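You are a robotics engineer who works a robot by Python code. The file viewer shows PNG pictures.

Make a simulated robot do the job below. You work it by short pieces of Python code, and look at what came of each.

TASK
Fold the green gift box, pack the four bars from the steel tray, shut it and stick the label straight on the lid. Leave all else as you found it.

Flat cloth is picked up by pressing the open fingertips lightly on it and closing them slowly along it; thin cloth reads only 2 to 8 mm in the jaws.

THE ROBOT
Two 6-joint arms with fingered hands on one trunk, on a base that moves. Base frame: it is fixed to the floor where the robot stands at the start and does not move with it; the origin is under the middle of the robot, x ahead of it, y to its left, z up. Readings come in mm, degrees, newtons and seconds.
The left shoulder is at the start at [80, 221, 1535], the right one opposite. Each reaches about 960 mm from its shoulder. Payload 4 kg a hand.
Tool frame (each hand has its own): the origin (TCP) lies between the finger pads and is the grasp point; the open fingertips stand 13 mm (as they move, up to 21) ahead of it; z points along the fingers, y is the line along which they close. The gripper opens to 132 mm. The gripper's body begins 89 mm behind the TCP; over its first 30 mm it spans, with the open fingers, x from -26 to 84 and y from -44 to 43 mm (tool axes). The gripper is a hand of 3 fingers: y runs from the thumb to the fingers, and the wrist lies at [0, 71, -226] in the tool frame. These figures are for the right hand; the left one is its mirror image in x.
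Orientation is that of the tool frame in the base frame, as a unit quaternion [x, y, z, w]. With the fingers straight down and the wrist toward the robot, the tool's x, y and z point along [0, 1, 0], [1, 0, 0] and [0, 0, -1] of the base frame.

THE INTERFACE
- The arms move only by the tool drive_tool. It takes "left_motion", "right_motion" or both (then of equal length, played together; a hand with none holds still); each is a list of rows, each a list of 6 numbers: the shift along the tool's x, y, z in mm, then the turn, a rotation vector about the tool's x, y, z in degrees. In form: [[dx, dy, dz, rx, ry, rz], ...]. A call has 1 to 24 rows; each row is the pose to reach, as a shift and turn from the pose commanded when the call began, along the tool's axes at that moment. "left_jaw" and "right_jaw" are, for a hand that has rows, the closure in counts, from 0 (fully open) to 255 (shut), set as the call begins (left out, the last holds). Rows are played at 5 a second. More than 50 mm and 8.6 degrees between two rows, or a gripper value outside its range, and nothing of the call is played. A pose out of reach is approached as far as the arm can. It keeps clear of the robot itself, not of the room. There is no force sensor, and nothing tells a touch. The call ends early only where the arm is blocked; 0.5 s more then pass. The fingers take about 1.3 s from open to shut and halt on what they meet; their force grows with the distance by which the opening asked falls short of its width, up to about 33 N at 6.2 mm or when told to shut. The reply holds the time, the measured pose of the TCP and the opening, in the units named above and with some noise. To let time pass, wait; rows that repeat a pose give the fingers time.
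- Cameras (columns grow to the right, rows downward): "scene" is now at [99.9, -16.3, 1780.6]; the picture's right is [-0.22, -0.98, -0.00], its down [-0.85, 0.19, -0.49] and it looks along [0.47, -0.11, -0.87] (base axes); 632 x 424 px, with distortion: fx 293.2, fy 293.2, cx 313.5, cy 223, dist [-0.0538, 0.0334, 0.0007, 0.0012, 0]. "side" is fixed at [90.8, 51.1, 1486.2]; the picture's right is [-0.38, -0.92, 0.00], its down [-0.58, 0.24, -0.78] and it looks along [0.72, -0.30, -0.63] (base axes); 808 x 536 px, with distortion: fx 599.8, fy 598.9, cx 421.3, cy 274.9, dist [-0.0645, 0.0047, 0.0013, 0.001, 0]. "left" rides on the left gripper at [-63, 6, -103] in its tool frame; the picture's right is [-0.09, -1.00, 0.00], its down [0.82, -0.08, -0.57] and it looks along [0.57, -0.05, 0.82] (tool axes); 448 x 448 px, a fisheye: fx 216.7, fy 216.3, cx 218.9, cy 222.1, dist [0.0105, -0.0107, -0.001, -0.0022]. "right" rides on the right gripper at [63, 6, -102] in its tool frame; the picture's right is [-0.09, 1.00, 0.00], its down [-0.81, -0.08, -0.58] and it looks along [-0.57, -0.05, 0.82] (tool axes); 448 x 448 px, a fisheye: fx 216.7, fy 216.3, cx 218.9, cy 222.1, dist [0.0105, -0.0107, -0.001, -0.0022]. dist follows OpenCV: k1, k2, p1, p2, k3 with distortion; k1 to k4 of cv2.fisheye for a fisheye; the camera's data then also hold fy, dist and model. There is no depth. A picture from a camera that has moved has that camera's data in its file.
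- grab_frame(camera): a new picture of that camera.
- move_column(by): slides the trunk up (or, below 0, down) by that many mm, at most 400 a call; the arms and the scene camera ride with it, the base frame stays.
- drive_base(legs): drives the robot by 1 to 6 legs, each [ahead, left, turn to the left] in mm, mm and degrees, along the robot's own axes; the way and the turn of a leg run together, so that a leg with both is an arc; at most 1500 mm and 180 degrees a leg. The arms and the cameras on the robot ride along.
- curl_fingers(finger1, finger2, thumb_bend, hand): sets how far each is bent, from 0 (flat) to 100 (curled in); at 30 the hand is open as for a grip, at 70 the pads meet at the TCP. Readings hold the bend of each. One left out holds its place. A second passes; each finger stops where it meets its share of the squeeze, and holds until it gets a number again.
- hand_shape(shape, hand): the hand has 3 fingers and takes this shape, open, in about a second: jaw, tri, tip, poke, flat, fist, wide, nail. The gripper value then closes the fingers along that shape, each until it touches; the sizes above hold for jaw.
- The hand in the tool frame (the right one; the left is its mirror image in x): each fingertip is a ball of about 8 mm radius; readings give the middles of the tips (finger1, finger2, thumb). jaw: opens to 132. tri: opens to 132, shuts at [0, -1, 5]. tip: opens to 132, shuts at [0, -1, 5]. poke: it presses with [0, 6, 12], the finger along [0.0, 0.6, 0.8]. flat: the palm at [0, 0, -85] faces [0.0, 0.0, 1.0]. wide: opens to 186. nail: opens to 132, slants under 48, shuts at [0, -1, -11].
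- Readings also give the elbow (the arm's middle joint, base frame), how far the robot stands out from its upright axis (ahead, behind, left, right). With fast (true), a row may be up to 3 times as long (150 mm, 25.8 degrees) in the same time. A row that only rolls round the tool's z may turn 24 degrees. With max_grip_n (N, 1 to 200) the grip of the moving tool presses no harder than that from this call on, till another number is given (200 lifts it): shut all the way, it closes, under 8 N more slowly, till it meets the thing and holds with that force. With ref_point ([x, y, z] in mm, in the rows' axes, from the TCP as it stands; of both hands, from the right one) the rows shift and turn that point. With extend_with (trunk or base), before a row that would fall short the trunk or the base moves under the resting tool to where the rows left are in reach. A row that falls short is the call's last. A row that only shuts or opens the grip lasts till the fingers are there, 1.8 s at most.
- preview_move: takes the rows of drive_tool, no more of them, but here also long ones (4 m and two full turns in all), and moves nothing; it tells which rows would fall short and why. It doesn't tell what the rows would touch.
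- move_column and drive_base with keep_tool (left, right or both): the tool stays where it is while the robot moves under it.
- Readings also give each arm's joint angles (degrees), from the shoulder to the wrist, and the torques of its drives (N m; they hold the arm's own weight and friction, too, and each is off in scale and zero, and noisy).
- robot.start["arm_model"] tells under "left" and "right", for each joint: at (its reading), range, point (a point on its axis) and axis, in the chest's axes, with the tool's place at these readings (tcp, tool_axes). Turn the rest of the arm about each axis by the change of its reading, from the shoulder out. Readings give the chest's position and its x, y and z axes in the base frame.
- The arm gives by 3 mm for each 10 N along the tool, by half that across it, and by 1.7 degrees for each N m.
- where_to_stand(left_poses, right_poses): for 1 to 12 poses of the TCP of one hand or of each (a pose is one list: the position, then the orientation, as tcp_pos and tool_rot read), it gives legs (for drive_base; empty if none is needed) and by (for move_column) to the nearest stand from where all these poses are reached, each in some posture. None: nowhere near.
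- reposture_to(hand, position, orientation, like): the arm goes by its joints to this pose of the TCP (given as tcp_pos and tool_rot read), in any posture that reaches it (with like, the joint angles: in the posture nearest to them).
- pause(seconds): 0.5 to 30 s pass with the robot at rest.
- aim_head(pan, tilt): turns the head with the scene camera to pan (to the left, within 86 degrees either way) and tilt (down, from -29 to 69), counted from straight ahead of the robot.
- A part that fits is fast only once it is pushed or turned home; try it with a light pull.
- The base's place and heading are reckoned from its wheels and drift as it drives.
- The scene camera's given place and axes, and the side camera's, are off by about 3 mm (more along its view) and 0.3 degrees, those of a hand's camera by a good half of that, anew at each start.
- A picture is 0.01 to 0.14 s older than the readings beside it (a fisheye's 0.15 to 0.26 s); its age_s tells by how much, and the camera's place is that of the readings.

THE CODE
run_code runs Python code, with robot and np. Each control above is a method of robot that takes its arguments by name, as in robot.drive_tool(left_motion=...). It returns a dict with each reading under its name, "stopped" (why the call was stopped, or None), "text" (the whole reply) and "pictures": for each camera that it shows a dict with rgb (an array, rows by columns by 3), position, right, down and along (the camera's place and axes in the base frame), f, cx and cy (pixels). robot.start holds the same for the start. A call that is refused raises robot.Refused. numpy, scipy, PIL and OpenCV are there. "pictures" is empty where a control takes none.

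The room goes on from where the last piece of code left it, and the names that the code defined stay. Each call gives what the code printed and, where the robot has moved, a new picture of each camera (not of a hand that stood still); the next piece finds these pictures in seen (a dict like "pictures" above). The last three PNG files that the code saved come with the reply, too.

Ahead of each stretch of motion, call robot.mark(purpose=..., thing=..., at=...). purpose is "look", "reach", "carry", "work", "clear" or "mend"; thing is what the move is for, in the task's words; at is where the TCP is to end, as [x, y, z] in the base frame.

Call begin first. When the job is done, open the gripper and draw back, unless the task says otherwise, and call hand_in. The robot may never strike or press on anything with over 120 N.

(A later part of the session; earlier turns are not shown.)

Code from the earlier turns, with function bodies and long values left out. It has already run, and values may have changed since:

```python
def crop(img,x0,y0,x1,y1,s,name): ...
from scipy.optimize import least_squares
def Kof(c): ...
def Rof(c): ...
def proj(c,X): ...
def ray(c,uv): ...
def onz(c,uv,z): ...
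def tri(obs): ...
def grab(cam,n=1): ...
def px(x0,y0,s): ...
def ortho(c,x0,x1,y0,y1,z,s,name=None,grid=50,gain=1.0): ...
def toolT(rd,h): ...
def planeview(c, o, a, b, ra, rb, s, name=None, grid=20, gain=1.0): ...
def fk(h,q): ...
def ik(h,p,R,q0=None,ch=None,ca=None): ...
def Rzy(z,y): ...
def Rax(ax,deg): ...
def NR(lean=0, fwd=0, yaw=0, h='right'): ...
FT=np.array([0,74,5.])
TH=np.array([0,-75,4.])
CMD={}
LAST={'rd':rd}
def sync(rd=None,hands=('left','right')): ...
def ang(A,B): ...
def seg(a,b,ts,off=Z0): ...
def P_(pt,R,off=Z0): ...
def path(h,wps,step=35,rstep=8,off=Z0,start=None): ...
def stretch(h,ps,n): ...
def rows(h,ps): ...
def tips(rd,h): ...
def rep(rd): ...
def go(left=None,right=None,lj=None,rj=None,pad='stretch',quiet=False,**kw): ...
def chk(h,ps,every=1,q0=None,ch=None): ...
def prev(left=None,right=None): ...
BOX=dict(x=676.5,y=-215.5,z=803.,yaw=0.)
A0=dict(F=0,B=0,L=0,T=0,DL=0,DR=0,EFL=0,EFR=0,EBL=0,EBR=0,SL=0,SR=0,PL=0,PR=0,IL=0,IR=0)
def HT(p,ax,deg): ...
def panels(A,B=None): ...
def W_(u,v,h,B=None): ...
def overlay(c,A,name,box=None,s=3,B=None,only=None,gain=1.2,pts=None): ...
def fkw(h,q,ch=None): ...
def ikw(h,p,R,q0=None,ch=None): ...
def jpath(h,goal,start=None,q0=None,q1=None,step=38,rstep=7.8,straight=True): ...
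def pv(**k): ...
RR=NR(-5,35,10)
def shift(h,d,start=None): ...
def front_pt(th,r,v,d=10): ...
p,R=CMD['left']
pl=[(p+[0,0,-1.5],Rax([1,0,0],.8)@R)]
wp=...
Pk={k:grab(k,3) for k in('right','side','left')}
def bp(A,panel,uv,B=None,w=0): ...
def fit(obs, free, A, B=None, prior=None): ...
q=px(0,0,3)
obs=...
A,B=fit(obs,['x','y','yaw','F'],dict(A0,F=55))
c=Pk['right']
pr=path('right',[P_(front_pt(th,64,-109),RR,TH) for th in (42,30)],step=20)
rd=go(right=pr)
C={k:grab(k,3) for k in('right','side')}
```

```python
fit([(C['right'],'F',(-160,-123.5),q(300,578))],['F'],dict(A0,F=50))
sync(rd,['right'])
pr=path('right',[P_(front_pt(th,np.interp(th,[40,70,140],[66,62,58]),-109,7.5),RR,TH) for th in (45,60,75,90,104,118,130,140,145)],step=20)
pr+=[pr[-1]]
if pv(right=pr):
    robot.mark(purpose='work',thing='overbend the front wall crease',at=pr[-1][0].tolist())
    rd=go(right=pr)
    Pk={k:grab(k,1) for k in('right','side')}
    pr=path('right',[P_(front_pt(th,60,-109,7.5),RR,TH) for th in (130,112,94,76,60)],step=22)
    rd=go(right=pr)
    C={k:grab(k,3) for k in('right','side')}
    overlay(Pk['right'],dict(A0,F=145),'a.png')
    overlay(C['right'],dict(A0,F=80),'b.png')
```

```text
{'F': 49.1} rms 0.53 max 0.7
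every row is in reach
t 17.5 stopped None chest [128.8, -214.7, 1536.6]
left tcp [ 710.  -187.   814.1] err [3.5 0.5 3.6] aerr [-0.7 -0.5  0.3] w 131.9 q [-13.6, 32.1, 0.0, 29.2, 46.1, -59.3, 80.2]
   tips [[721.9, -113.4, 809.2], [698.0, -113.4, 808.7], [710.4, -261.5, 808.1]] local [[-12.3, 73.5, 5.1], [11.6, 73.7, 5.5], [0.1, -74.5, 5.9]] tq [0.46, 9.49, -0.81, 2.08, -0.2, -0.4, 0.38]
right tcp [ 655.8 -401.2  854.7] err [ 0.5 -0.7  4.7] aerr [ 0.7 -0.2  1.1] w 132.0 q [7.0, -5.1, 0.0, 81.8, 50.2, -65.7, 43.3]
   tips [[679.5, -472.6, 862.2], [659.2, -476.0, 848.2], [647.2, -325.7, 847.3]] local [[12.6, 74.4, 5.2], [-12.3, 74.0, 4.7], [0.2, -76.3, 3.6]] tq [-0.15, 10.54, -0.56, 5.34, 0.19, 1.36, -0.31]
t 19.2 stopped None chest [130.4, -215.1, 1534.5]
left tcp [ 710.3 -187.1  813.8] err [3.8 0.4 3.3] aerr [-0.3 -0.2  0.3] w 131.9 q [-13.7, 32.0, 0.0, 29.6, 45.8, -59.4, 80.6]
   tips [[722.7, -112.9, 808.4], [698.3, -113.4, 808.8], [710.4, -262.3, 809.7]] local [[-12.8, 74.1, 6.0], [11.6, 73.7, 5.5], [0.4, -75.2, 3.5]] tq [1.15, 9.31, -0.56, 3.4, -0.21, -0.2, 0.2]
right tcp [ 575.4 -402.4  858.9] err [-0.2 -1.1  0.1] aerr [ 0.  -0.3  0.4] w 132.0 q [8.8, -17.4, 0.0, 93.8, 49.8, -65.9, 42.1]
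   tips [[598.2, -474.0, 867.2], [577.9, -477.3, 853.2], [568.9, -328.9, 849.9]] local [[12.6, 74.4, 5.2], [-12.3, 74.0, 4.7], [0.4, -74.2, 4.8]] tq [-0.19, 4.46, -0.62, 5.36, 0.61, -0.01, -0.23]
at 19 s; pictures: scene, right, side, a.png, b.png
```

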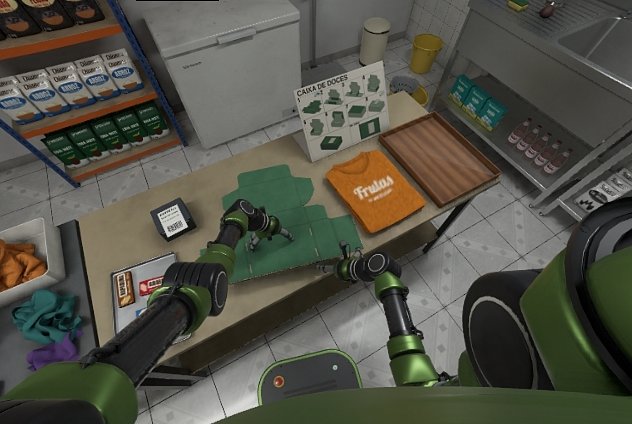

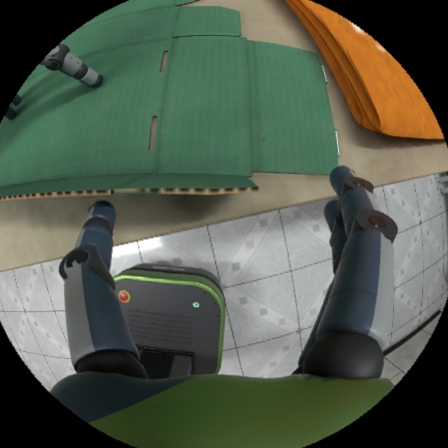

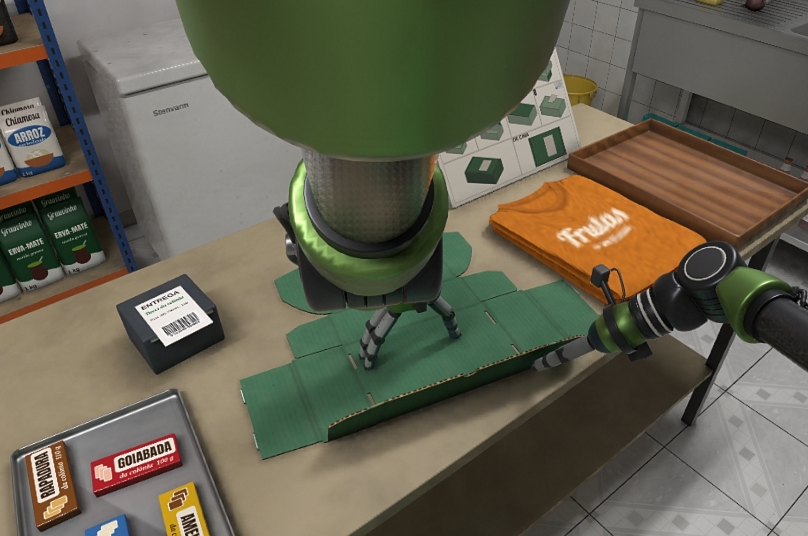

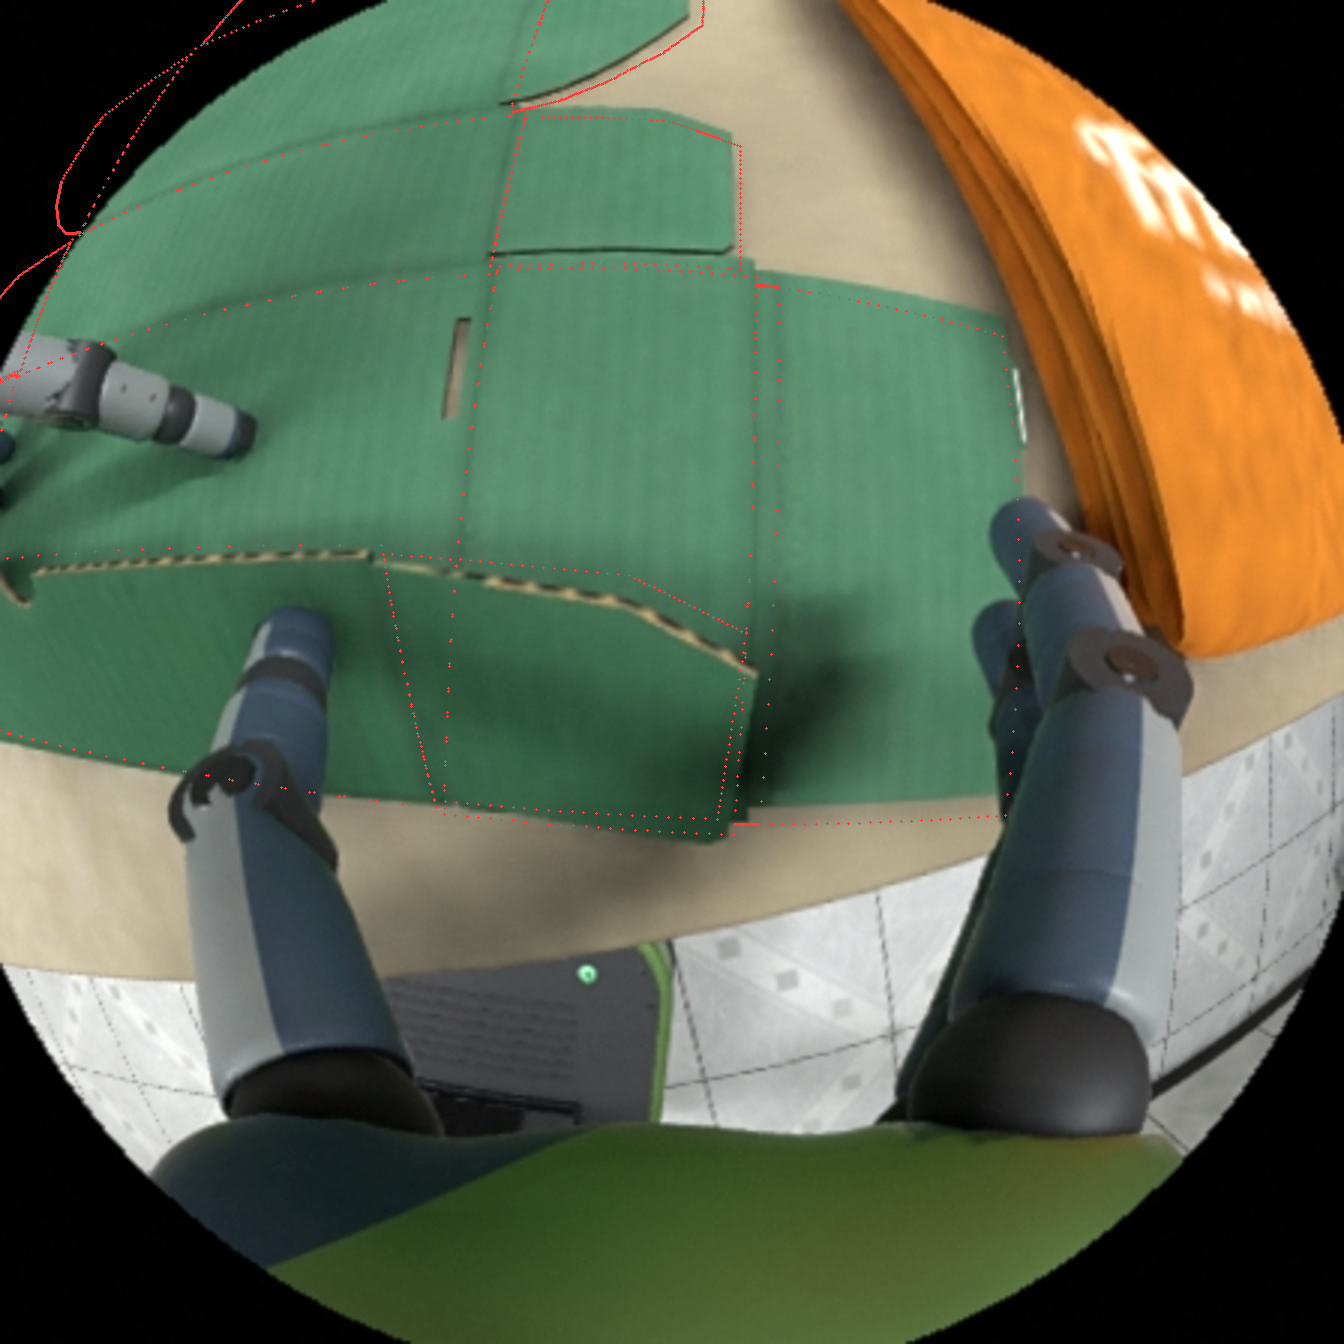

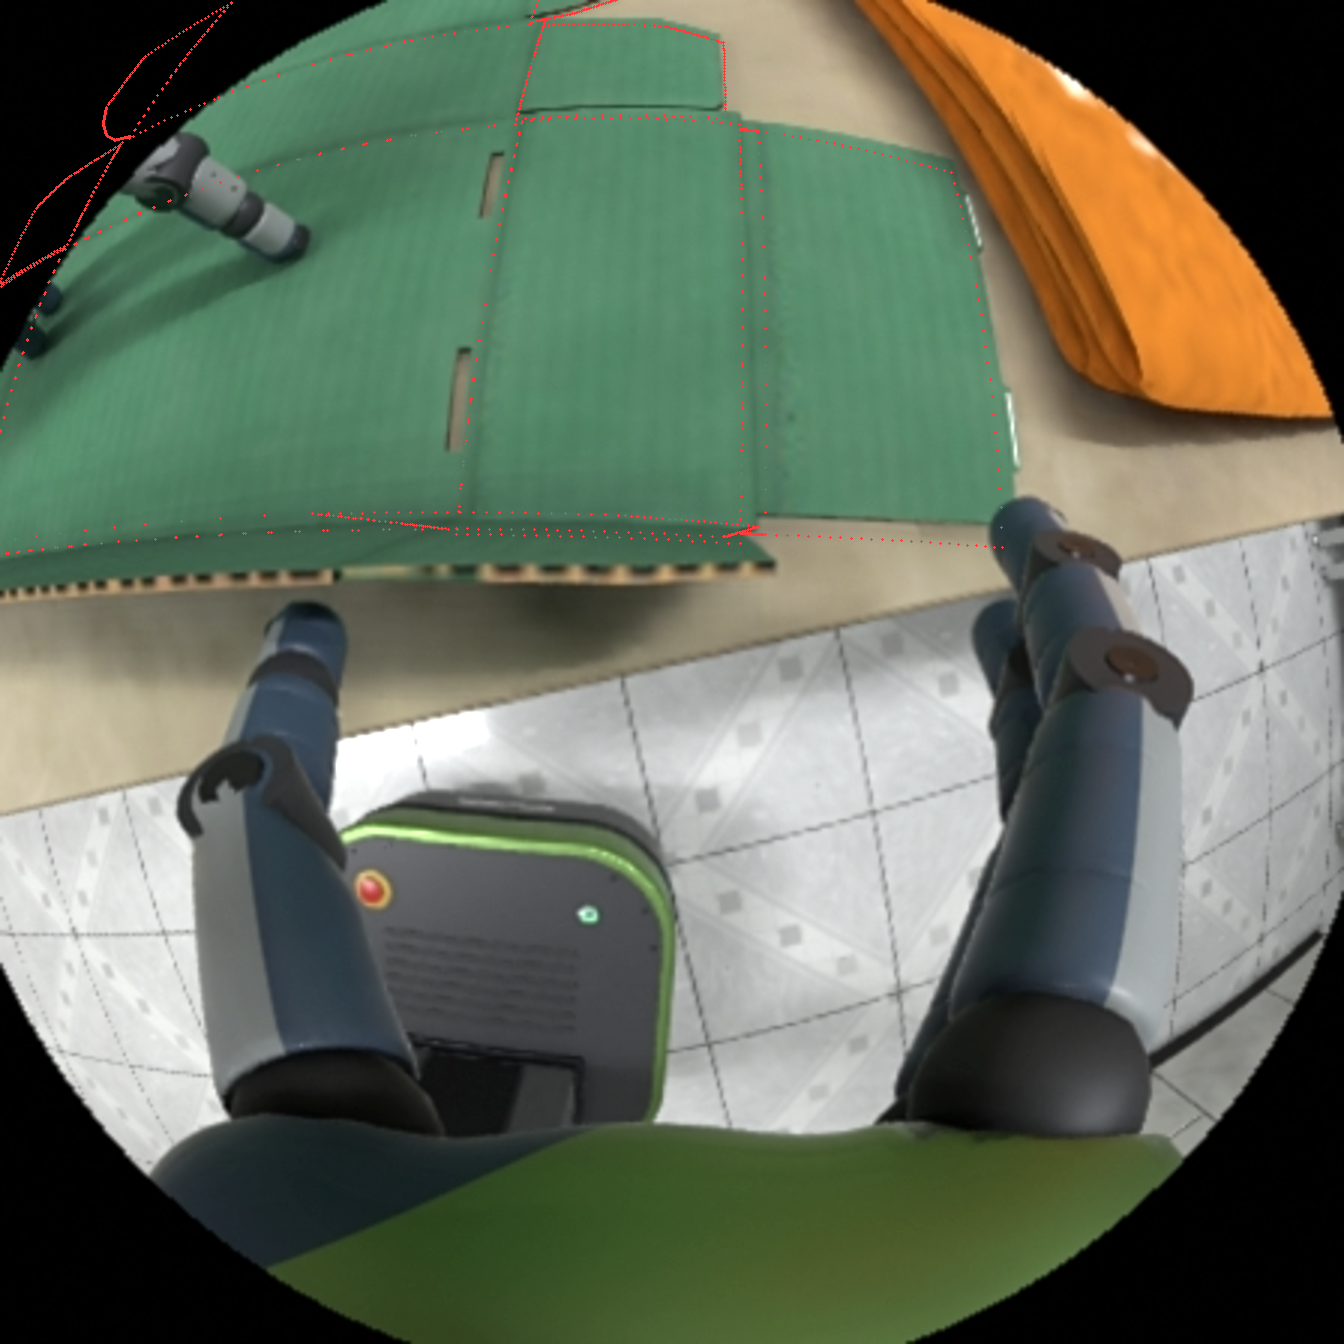

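```python
c=Pk['right']
obs=[(c,'SR',(82.5,-206),q(752,258)),(c,'IR',(76.5,-289),q(1001,315)),(c,'IR',(-79.5,-213),q(750,806)),(c,'EBR',(143,-201),q(731,132)),(c,'base',(42.5,-120.5),q(457,368)),(c,'F',(-160,-123.5),q(370,553)),(c,'EFR',(-143,-201),q(757,675)),(c,'EFR',(-155,-176),q(620,600))]
fit(obs,['x','y','yaw','F','EFR'],dict(A0,F=135))
c=C['right']
obs=[(c,'SR',(82.5,-206),q(739,111)),(c,'IR',(76.5,-289),q(952,160)),(c,'IR',(-79.5,-213),q(760,514)),(c,'EBR',(143,-201),q(721,35)),(c,'base',(42.5,-120.5),q(492,185)),(c,'base',(-42.5,-120.5),q(458,400)),(c,'F',(-160,-123.5),q(333,575)),(c,'EFR',(-143,-201),q(775,566))]
A,B=fit(obs,['x','y','yaw','F','EFR'],dict(A0,F=70))
BOX.update(B)
crop(Pk['side']['rgb'],220,220,660,500,3,'a.png')
crop(C['side']['rgb'],220,220,660,500,3,'b.png')
```

```text
{'x': 688.3, 'y': -216.3, 'yaw': 1.3, 'F': 136.8, 'EFR': -9.4} rms 1.08 max 3.3
{'x': 687.4, 'y': -217.8, 'yaw': 1.4, 'F': 69.1, 'EFR': -0.4} rms 1.08 max 3.4
at 19 s; pictures: a.png, b.png
```

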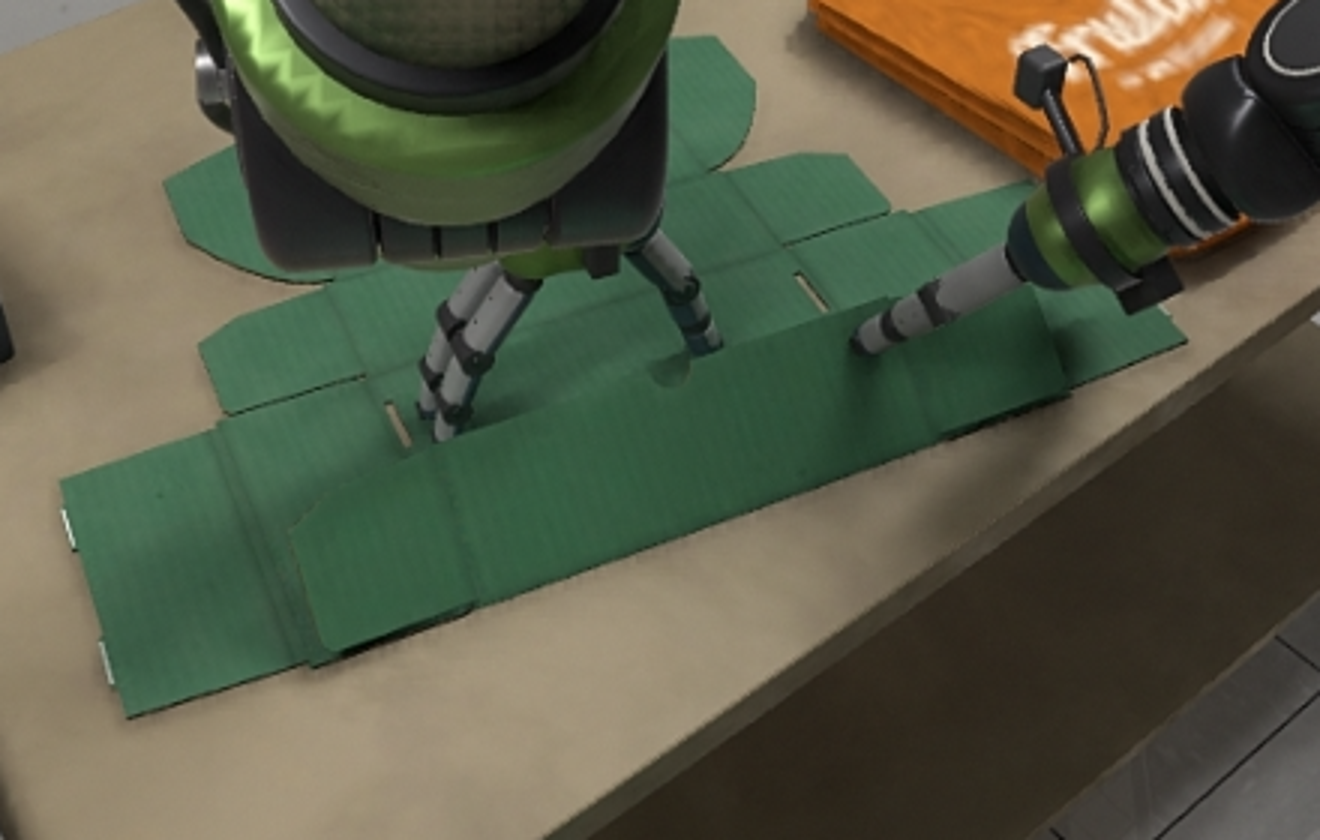

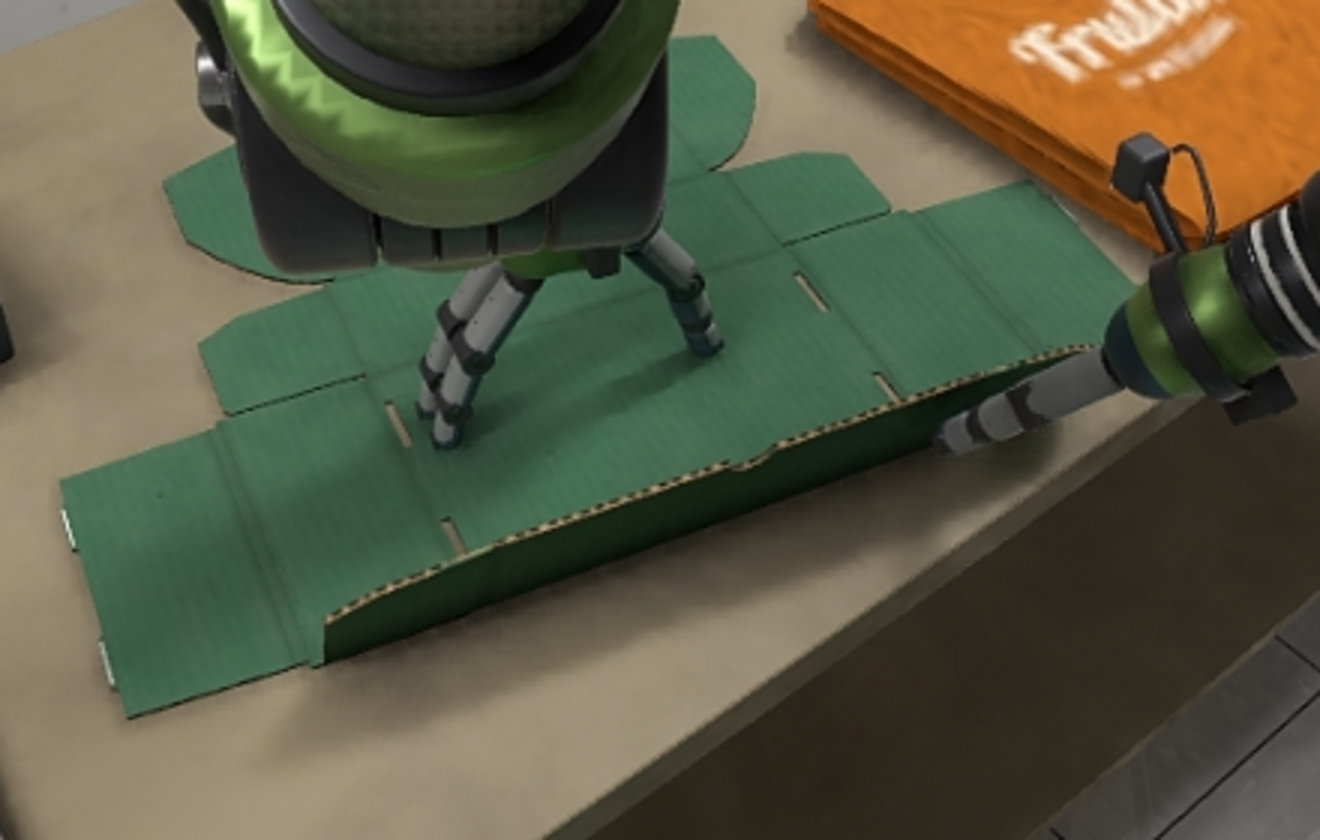

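```python
A=dict(A0,F=69)
def ear_pt(wall,s,th,e,r,a,d=9):
    # wall 'F' or 'B'; s=+1 left, -1 right; point d behind the ear's outer face
    f=-1 if wall=='F' else 1; t=np.radians(th); e=np.radians(e)
    er=np.array([f*np.cos(t),0,np.sin(t)]); n=np.array([-f*np.sin(t),0,np.cos(t)]); o=np.array([0,s,0.])
    X=np.array([f*81,s*123.5,0])+r*er+a*(np.cos(e)*o+np.sin(e)*n)-d*(-np.sin(e)*o+np.cos(e)*n)
    return W_(*X)
RE=NR(0,24,3)
wp=[P_(ear_pt('F',-1,69,-3,50,55),RE,TH)]+[P_(ear_pt('F',-1,np.interp(e,[0,45,90,135],[69,76,70,64]),e,50,55),RE,TH) for e in (15,33,51,69,87,104,120,132)]
pr=path('right',wp,step=22,off=TH)
for p,R in pr: print(p+R@TH,end=' ')
if pv(right=pr):
    robot.mark(purpose='work',thing='fold the front right ear',at=pr[-1][0].tolist())
    rd=go(right=pr)
    Pk={k:grab(k,1) for k in('right','side')}
    overlay(Pk['right'],dict(A0,F=66,EFR=130),'a.png')
    overlay(Pk['side'],dict(A0,F=66,EFR=130),'b.png',(220,220,660,500),3)
```

```text
[ 571.9 -344.8  848.8] [ 575.2 -362.6  847.3] [ 578.4 -380.5  845.9] [ 581.7 -398.3  844.4] [ 600.  -398.9  851.1] [ 618.5 -394.   856.2] [ 633.5 -384.2  859.8] [ 641.3 -370.5  864. ] [ 644.2 -354.2  867.4] [ 642.2 -337.8  869.1] [ 636.2 -322.8  868.9] [ 629.4 -312.6  867.4] every row is in reach
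t 22.0 stopped None chest [130.7, -215.2, 1534.5]
left tcp [ 710.3 -187.1  813.7] err [3.8 0.4 3.2] aerr [-0.5 -0.2  0.2] w 132.0 q [-13.7, 31.8, 0.0, 29.8, 45.8, -59.5, 80.6]
   tips [[721.5, -113.1, 809.3], [698.4, -113.4, 808.6], [710.2, -262.3, 809.7]] local [[-11.5, 73.9, 4.9], [11.6, 73.7, 5.5], [0.4, -75.2, 3.5]] tq [1.28, 9.46, -0.69, 2.78, -0.17, -0.23, 0.23]
right tcp [ 631.9 -388.7  873.8] err [ 0.2 -1.1  2.8] aerr [ 0.  -0.4  0.3] w 131.6 q [4.5, -5.7, 0.0, 88.8, 45.6, -72.3, 62.5]
   tips [[649.8, -462.2, 874.3], [626.9, -463.1, 864.4], [628.8, -314.9, 870.3]] local [[12.6, 74.4, 5.2], [-12.3, 74.0, 4.7], [-0.4, -73.9, 3.6]] tq [-1.03, 7.55, -0.54, 5.62, 0.78, 0.06, -0.21]
at 22 s; pictures: scene, right, side, a.png, b.png
```

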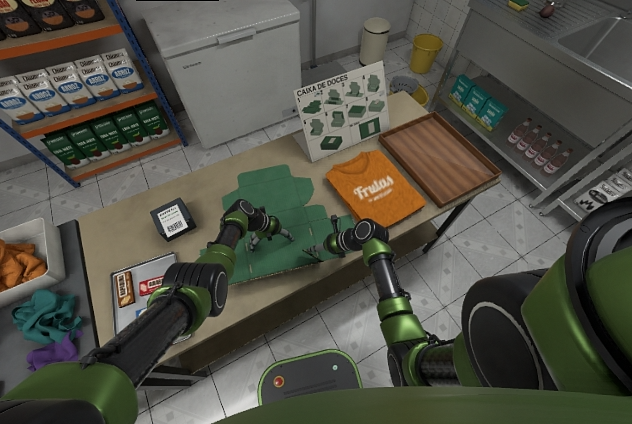

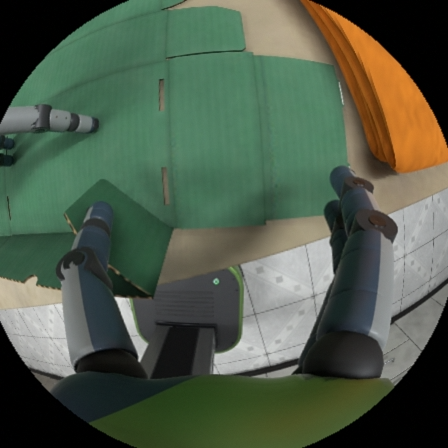

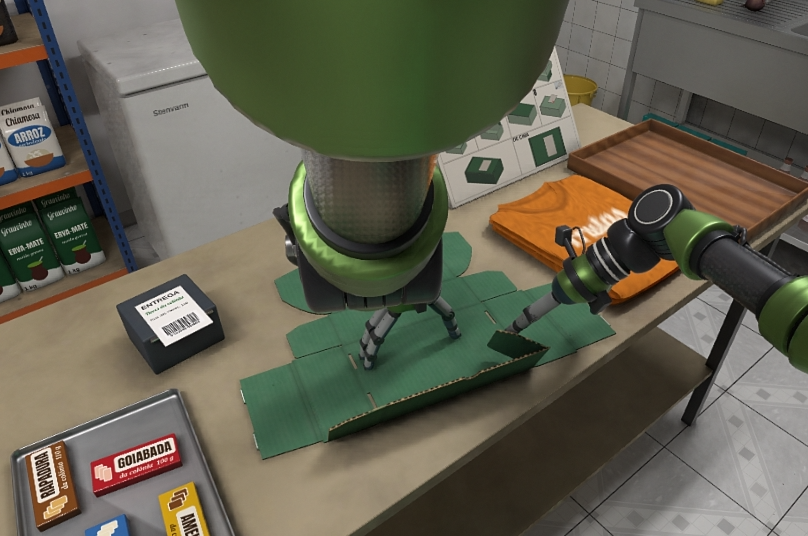

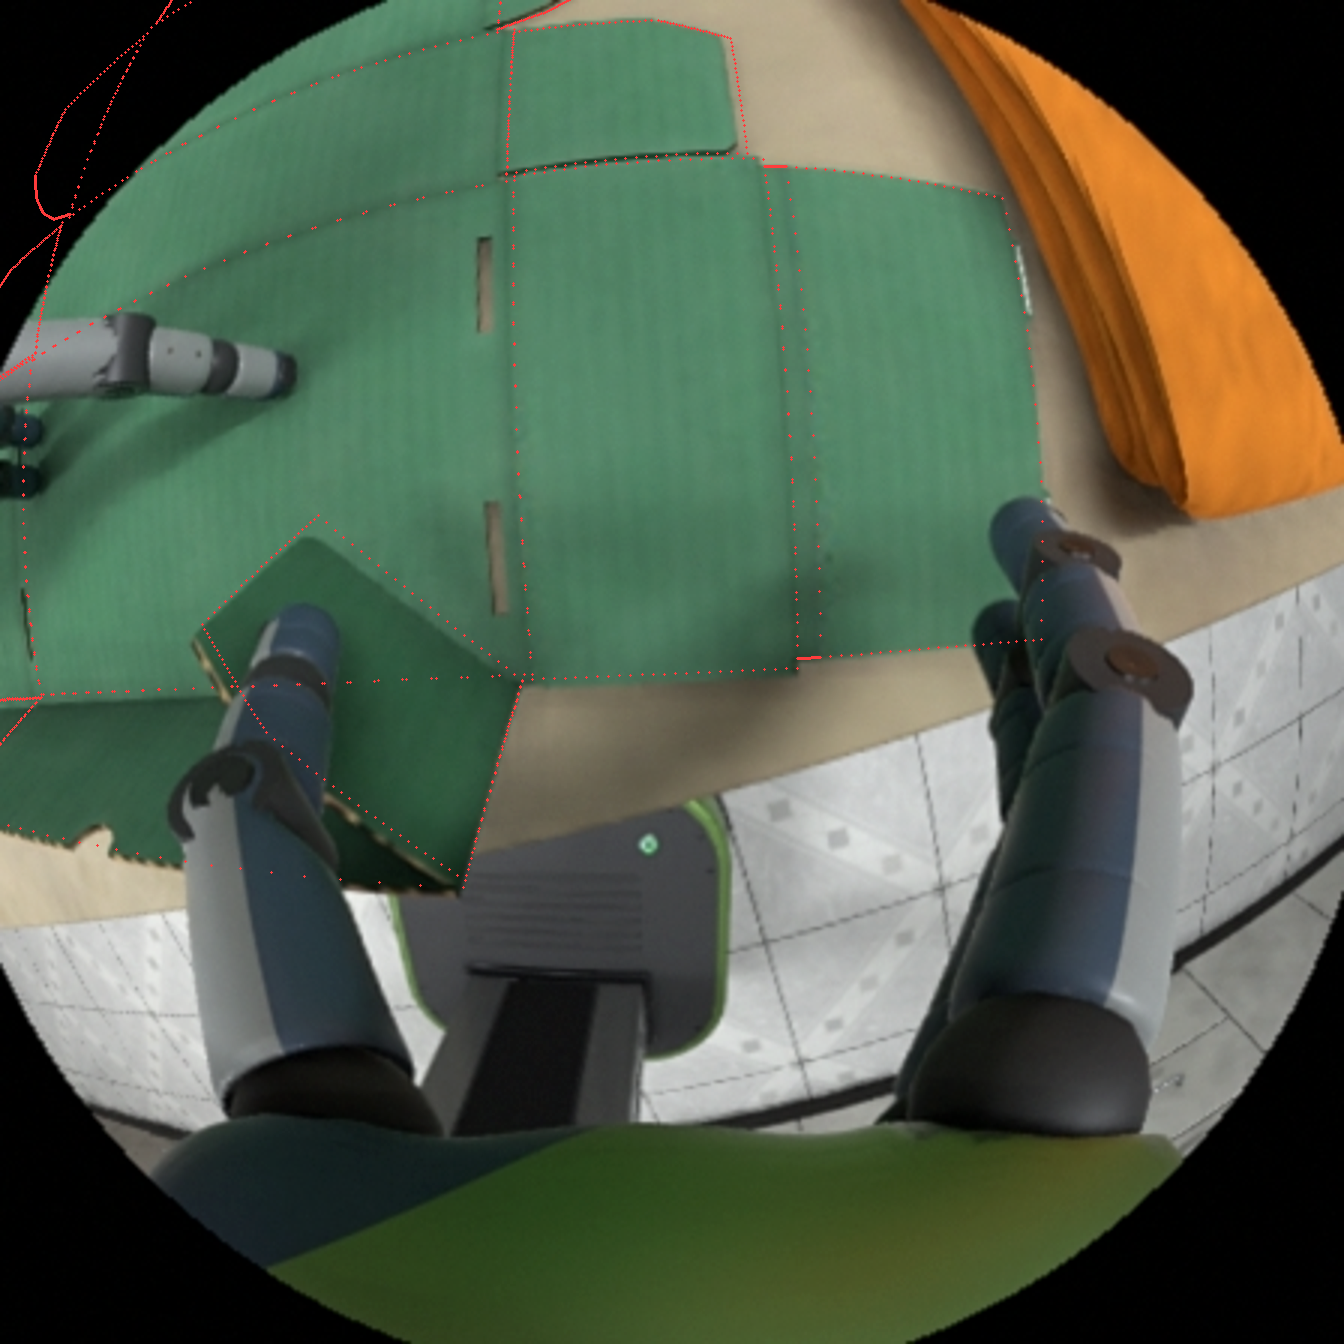

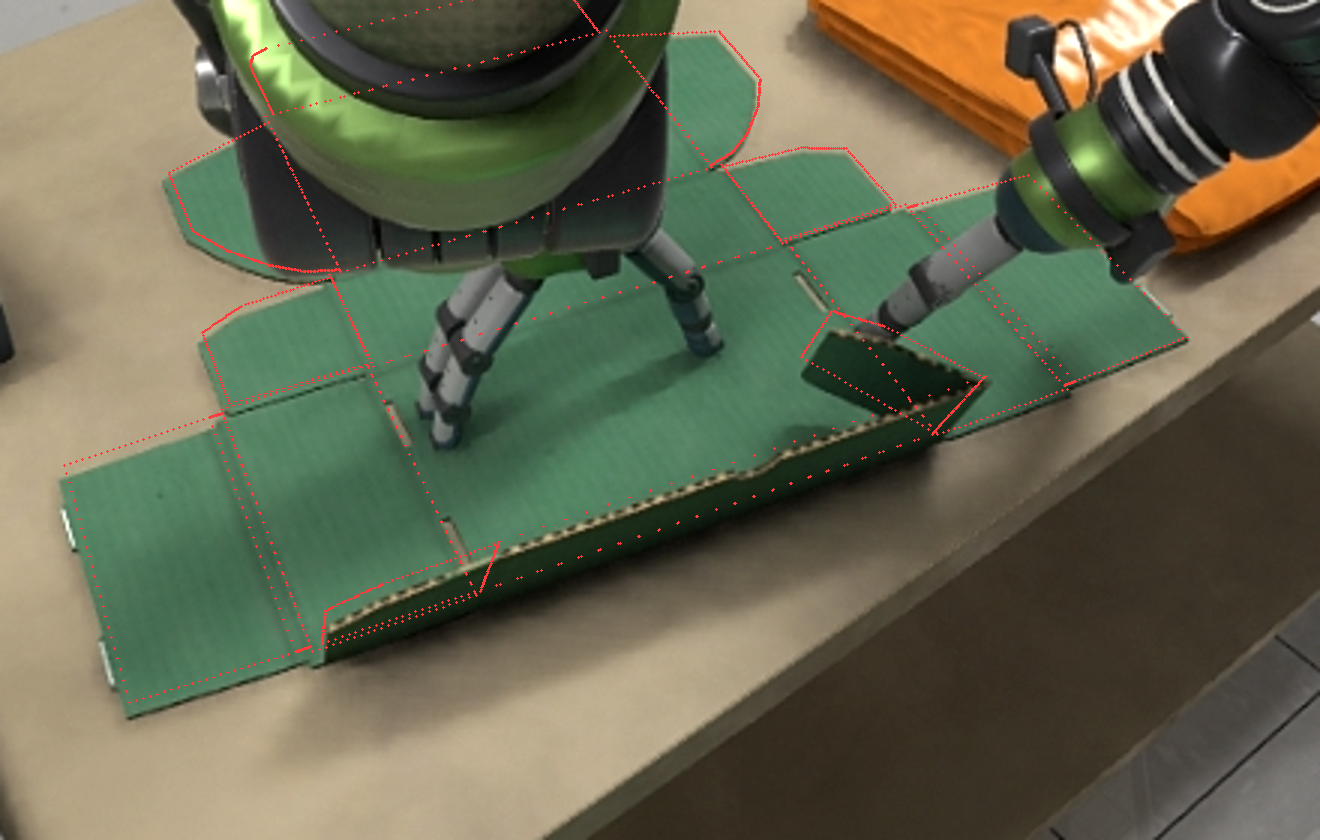

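```python
RS=NR(15,0,1.4)
wp=[P_(ear_pt('F',-1,68,e,52,55),RE,TH) for e in (110,85,58)]
pr=path('right',wp,step=26,off=TH)
pr+=path('right',[P_(W_(-25,-268,75),RS)],start=pr[-1],step=25)
chk('right',pr)
for p,R in pr: print(p+R@TH,p+R@FT)
if pv(right=pr):
    robot.mark(purpose='reach',thing='right side panel of the green gift box',at=pr[-1][0].tolist())
    rd=go(right=pr)
    rd=robot.hand_shape(shape='nail',hand='right'); LAST['rd']=rd; rep(rd)
    C={k:grab(k,3) for k in('right','side','left')}
    overlay(C['right'],dict(A0,F=69,EFR=66),'a.png',pts=tips(rd,'right'))
    overlay(C['side'],dict(A0,F=69,EFR=66),'b.png',(400,180,720,460),4)
```

```text
right 8 rows; worst 0.0 qmin [  7.4  -3.1   0.   51.8  45.7 -98.5  54.9] qmax [ 20.5  22.7   0.   86.2  50.  -74.5  64.4] end [ 20.5  22.7   0.   51.8  50.  -98.5  64.4]
[ 640.5 -332.1  870.7] [ 648.7 -480.9  869.8]
[ 640.3 -356.2  870.4] [ 648.5 -505.   869.5]
[ 635.  -367.9  868.2] [ 643.2 -516.6  867.3]
[ 629.6 -379.5  865.9] [ 637.8 -528.3  865. ]
[ 638.2 -387.4  872.6] [ 646.8 -535.8  861.8]
[ 647.3 -395.6  879.3] [ 655.3 -542.9  858.7]
[ 656.9 -404.1  886. ] [ 663.2 -549.8  855.7]
[ 667.1 -412.8  892.5] [ 670.6 -556.5  853. ]
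every row is in reach
t 24.3 stopped None chest [132.4, -216.1, 1534.9]
left tcp [ 710.2 -187.   813.9] err [3.7 0.5 3.4] aerr [-0.5 -0.3  0.1] w 132.0 q [-13.7, 31.4, 0.0, 30.7, 45.6, -59.8, 81.0]
   tips [[722.2, -112.6, 807.9], [698.5, -113.3, 808.8], [710.0, -262.2, 809.9]] local [[-12.1, 74.3, 6.5], [11.6, 73.7, 5.5], [0.4, -75.2, 3.5]] tq [0.91, 9.06, -0.51, 2.96, -0.23, -0.47, 0.39]
right tcp [ 670.2 -487.8  876.3] err [ 1.3 -1.5 -0.7] aerr [ 0.1 -0.2  0.2] w 130.5 q [20.7, 21.9, 0.0, 53.4, 50.1, -99.1, 64.6]
   tips [[684.8, -557.9, 852.0], [659.9, -558.4, 852.5], [667.7, -415.5, 892.0]] local [[12.6, 74.4, 5.2], [-12.3, 74.0, 4.7], [-0.4, -73.9, 3.6]] tq [-0.92, 15.88, -0.44, 5.41, 0.59, -0.25, -0.07]
t 25.2 stopped None chest [132.9, -216.3, 1535.0]
left tcp [ 710.3 -187.   813.8] err [3.8 0.5 3.3] aerr [-0.5 -0.3  0.1] w 132.0 q [-13.7, 31.3, 0.0, 30.9, 45.5, -59.9, 81.1]
   tips [[722.3, -112.8, 809.8], [698.6, -113.3, 808.7], [710.1, -262.2, 809.8]] local [[-12.1, 74.2, 4.5], [11.6, 73.7, 5.5], [0.4, -75.2, 3.5]] tq [1.32, 9.21, -0.48, 2.64, 0.02, -0.26, 0.2]
right tcp [ 671.8 -488.2  877.9] err [ 2.9 -1.9  0.9] aerr [-0.1 -0.2  0.2] w 130.5 q [20.8, 21.9, 0.0, 53.5, 50.1, -99.1, 64.6]
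   tips [[686.4, -558.4, 853.7], [661.5, -558.8, 854.2], [669.3, -415.9, 893.5]] local [[12.6, 74.4, 5.2], [-12.3, 74.0, 4.7], [-0.4, -73.9, 3.6]] tq [-0.81, 15.88, -0.49, 5.25, 0.7, -0.33, -0.1]
at 25 s; pictures: scene, right, side, a.png, b.png
```

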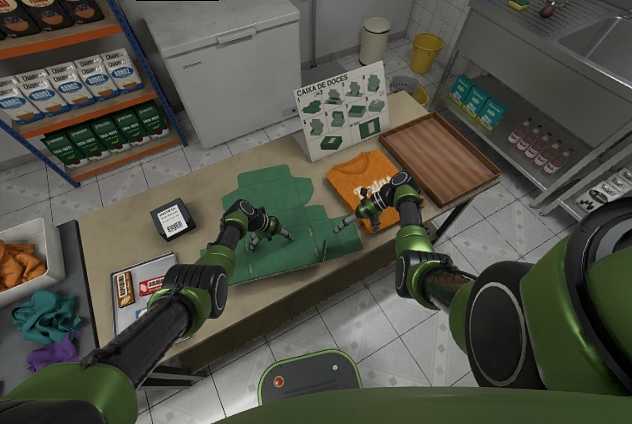

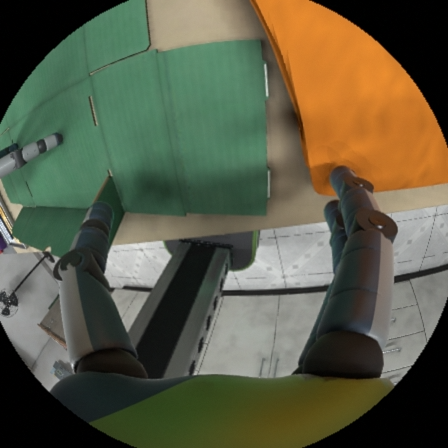

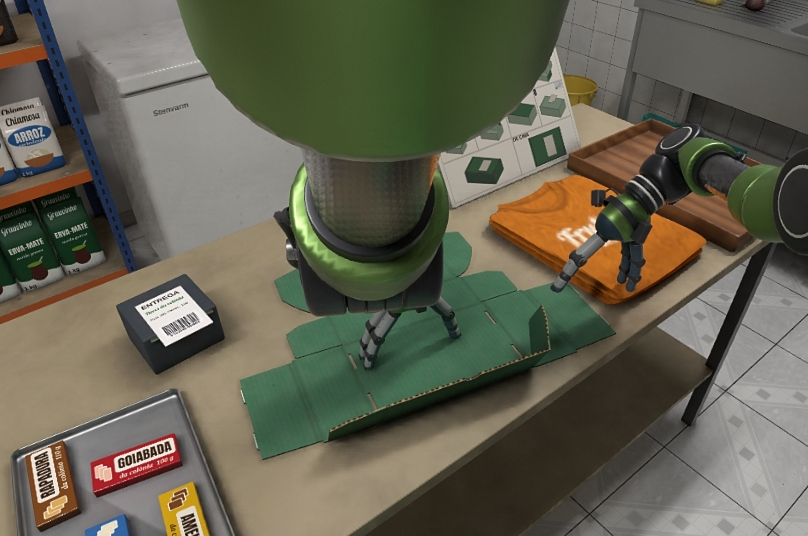

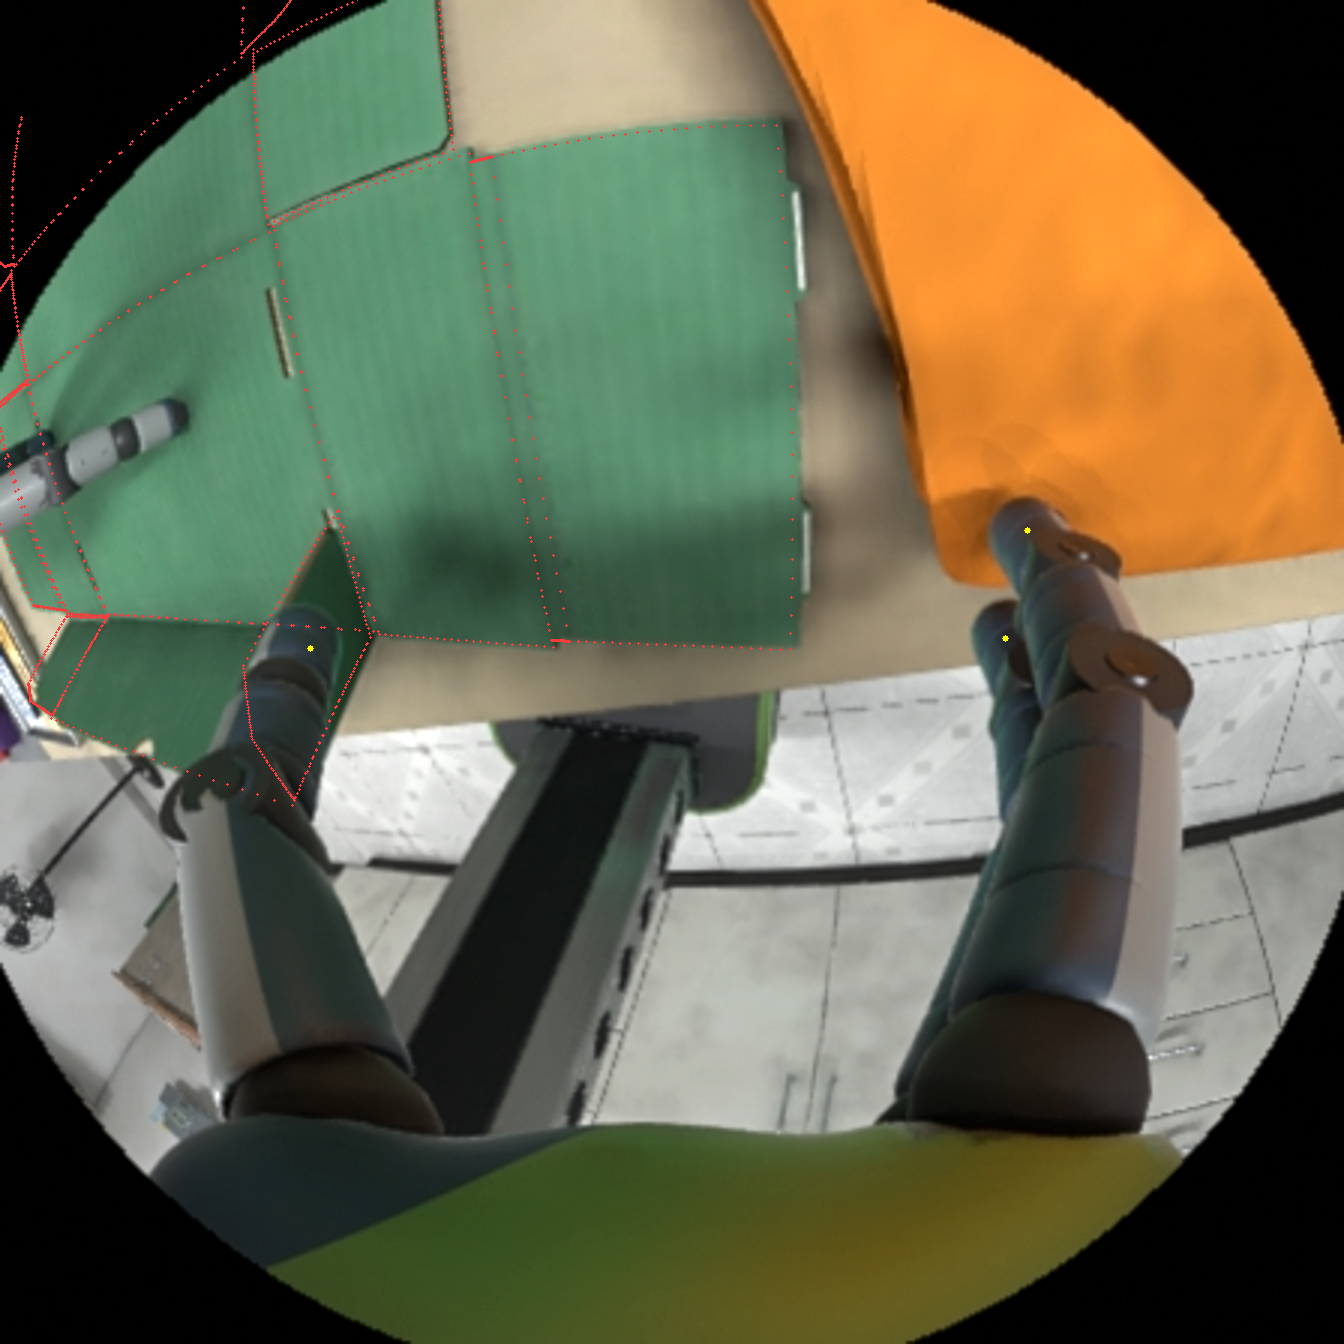

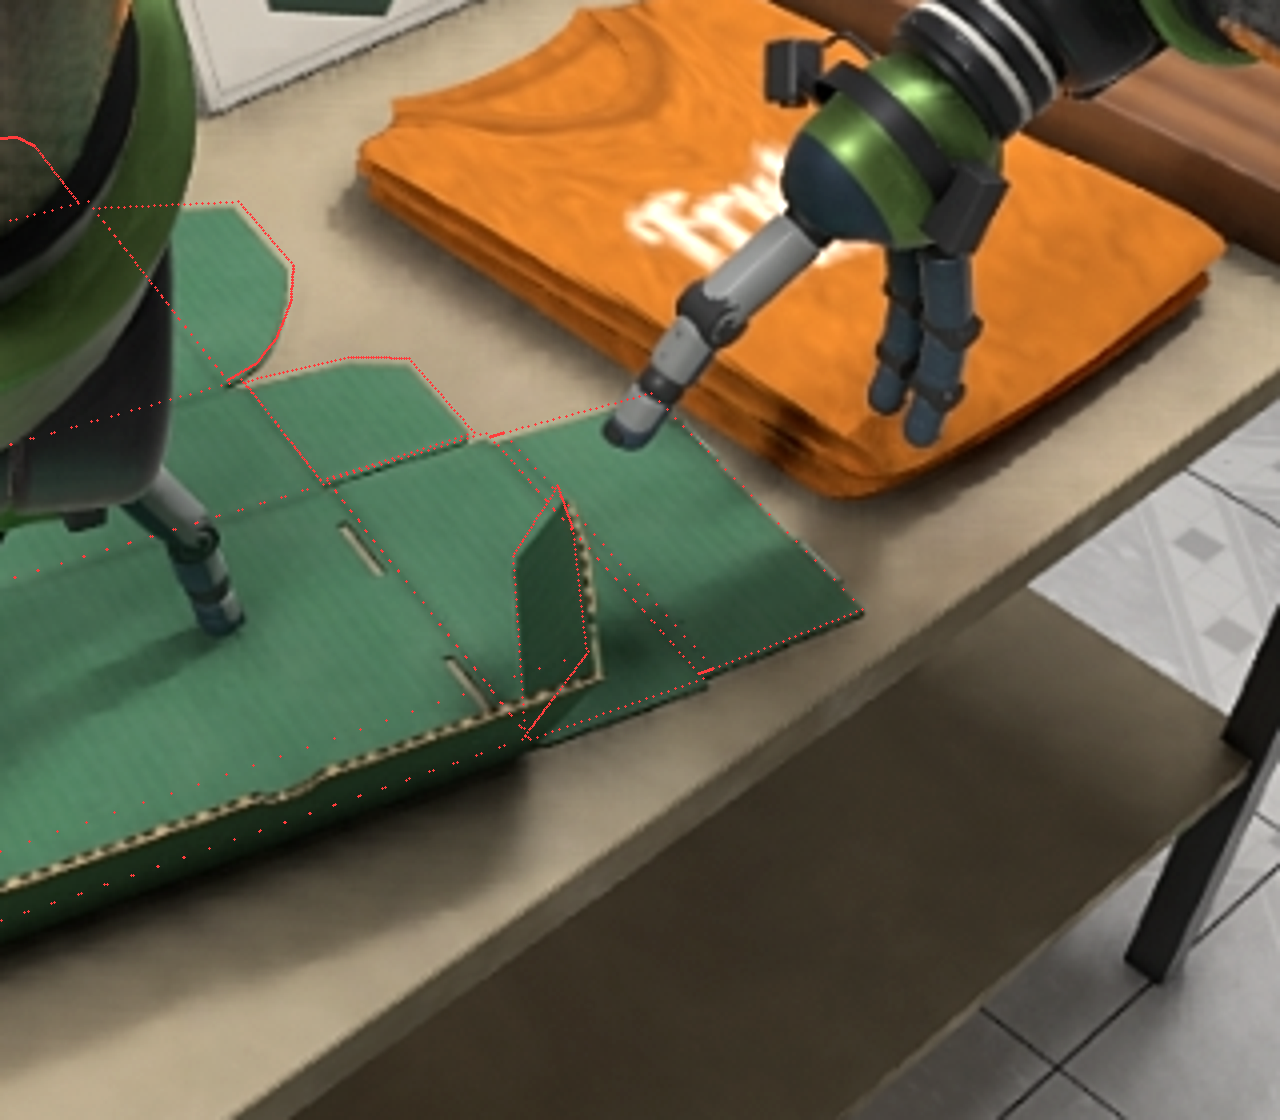

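```python
A=dict(A0,F=69,EFR=66)
sq=px(400,180,4)
print(tri([(C['right'],q(955,570)),(C['side'],sq(880,478))]))
for uv in [(830,497),(760,460),(650,385),(500,285),(375,195),(900,480)]: print(onz(C['side'],sq(*uv),801))
print(W_(0,-289,0),W_(-76.5,-289,0))
pr=path('right',[P_(W_(-40,-272,42),RS)],step=12)
robot.mark(purpose='reach',thing='right side panel of the green gift box',at=pr[-1][0].tolist())
rd=go(right=[CMD['right']]*2+pr+[pr[-1]],rj=190)
C={k:grab(k,3) for k in('right','side')}
overlay(C['right'],A,'a.png',pts=tips(rd,'right'))
crop(C['side']['rgb'],540,220,680,360,8,'b.png')
```

```text
(array([ 663.2, -548.9,  823.9]), [3.47, 1.61])
[ 681.3 -538.6  801. ]
[ 713.5 -524.6  801. ]
[ 776.8 -508.5  801. ]
[ 869.6 -483.6  801. ]
[ 960.2 -463.7  801. ]
[ 678.8 -573.8  801. ]
[ 694.4 -506.7  802. ] [ 617.9 -508.5  802. ]
t 28.6 stopped None chest [132.8, -216.4, 1535.0]
left tcp [ 710.2 -187.1  813.8] err [3.7 0.4 3.3] aerr [-0.5 -0.3  0.1] w 131.9 q [-13.7, 31.3, 0.0, 30.9, 45.5, -59.9, 81.1]
   tips [[721.8, -112.9, 808.6], [698.5, -113.4, 808.7], [710.0, -262.3, 809.8]] local [[-11.7, 74.1, 5.7], [11.6, 73.7, 5.5], [0.4, -75.2, 3.5]] tq [1.03, 9.38, -0.59, 2.5, -0.19, -0.26, 0.28]
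right tcp [ 655.4 -492.   844.3] err [ 1.4 -1.3  0.3] aerr [ 0.1 -0.2  0.2] w 33.4 q [21.9, 22.3, 0.0, 46.9, 49.0, -95.8, 59.2]
   tips [[668.2, -518.1, 849.6], [644.5, -518.8, 848.8], [654.3, -470.1, 862.6]] local [[12.1, 24.2, -12.0], [-11.6, 24.4, -11.3], [-0.4, -25.9, -12.0]] tq [-0.75, 15.34, -0.63, 4.79, 0.58, -0.3, -0.11]
at 29 s; pictures: scene, right, side, a.png, b.png
```

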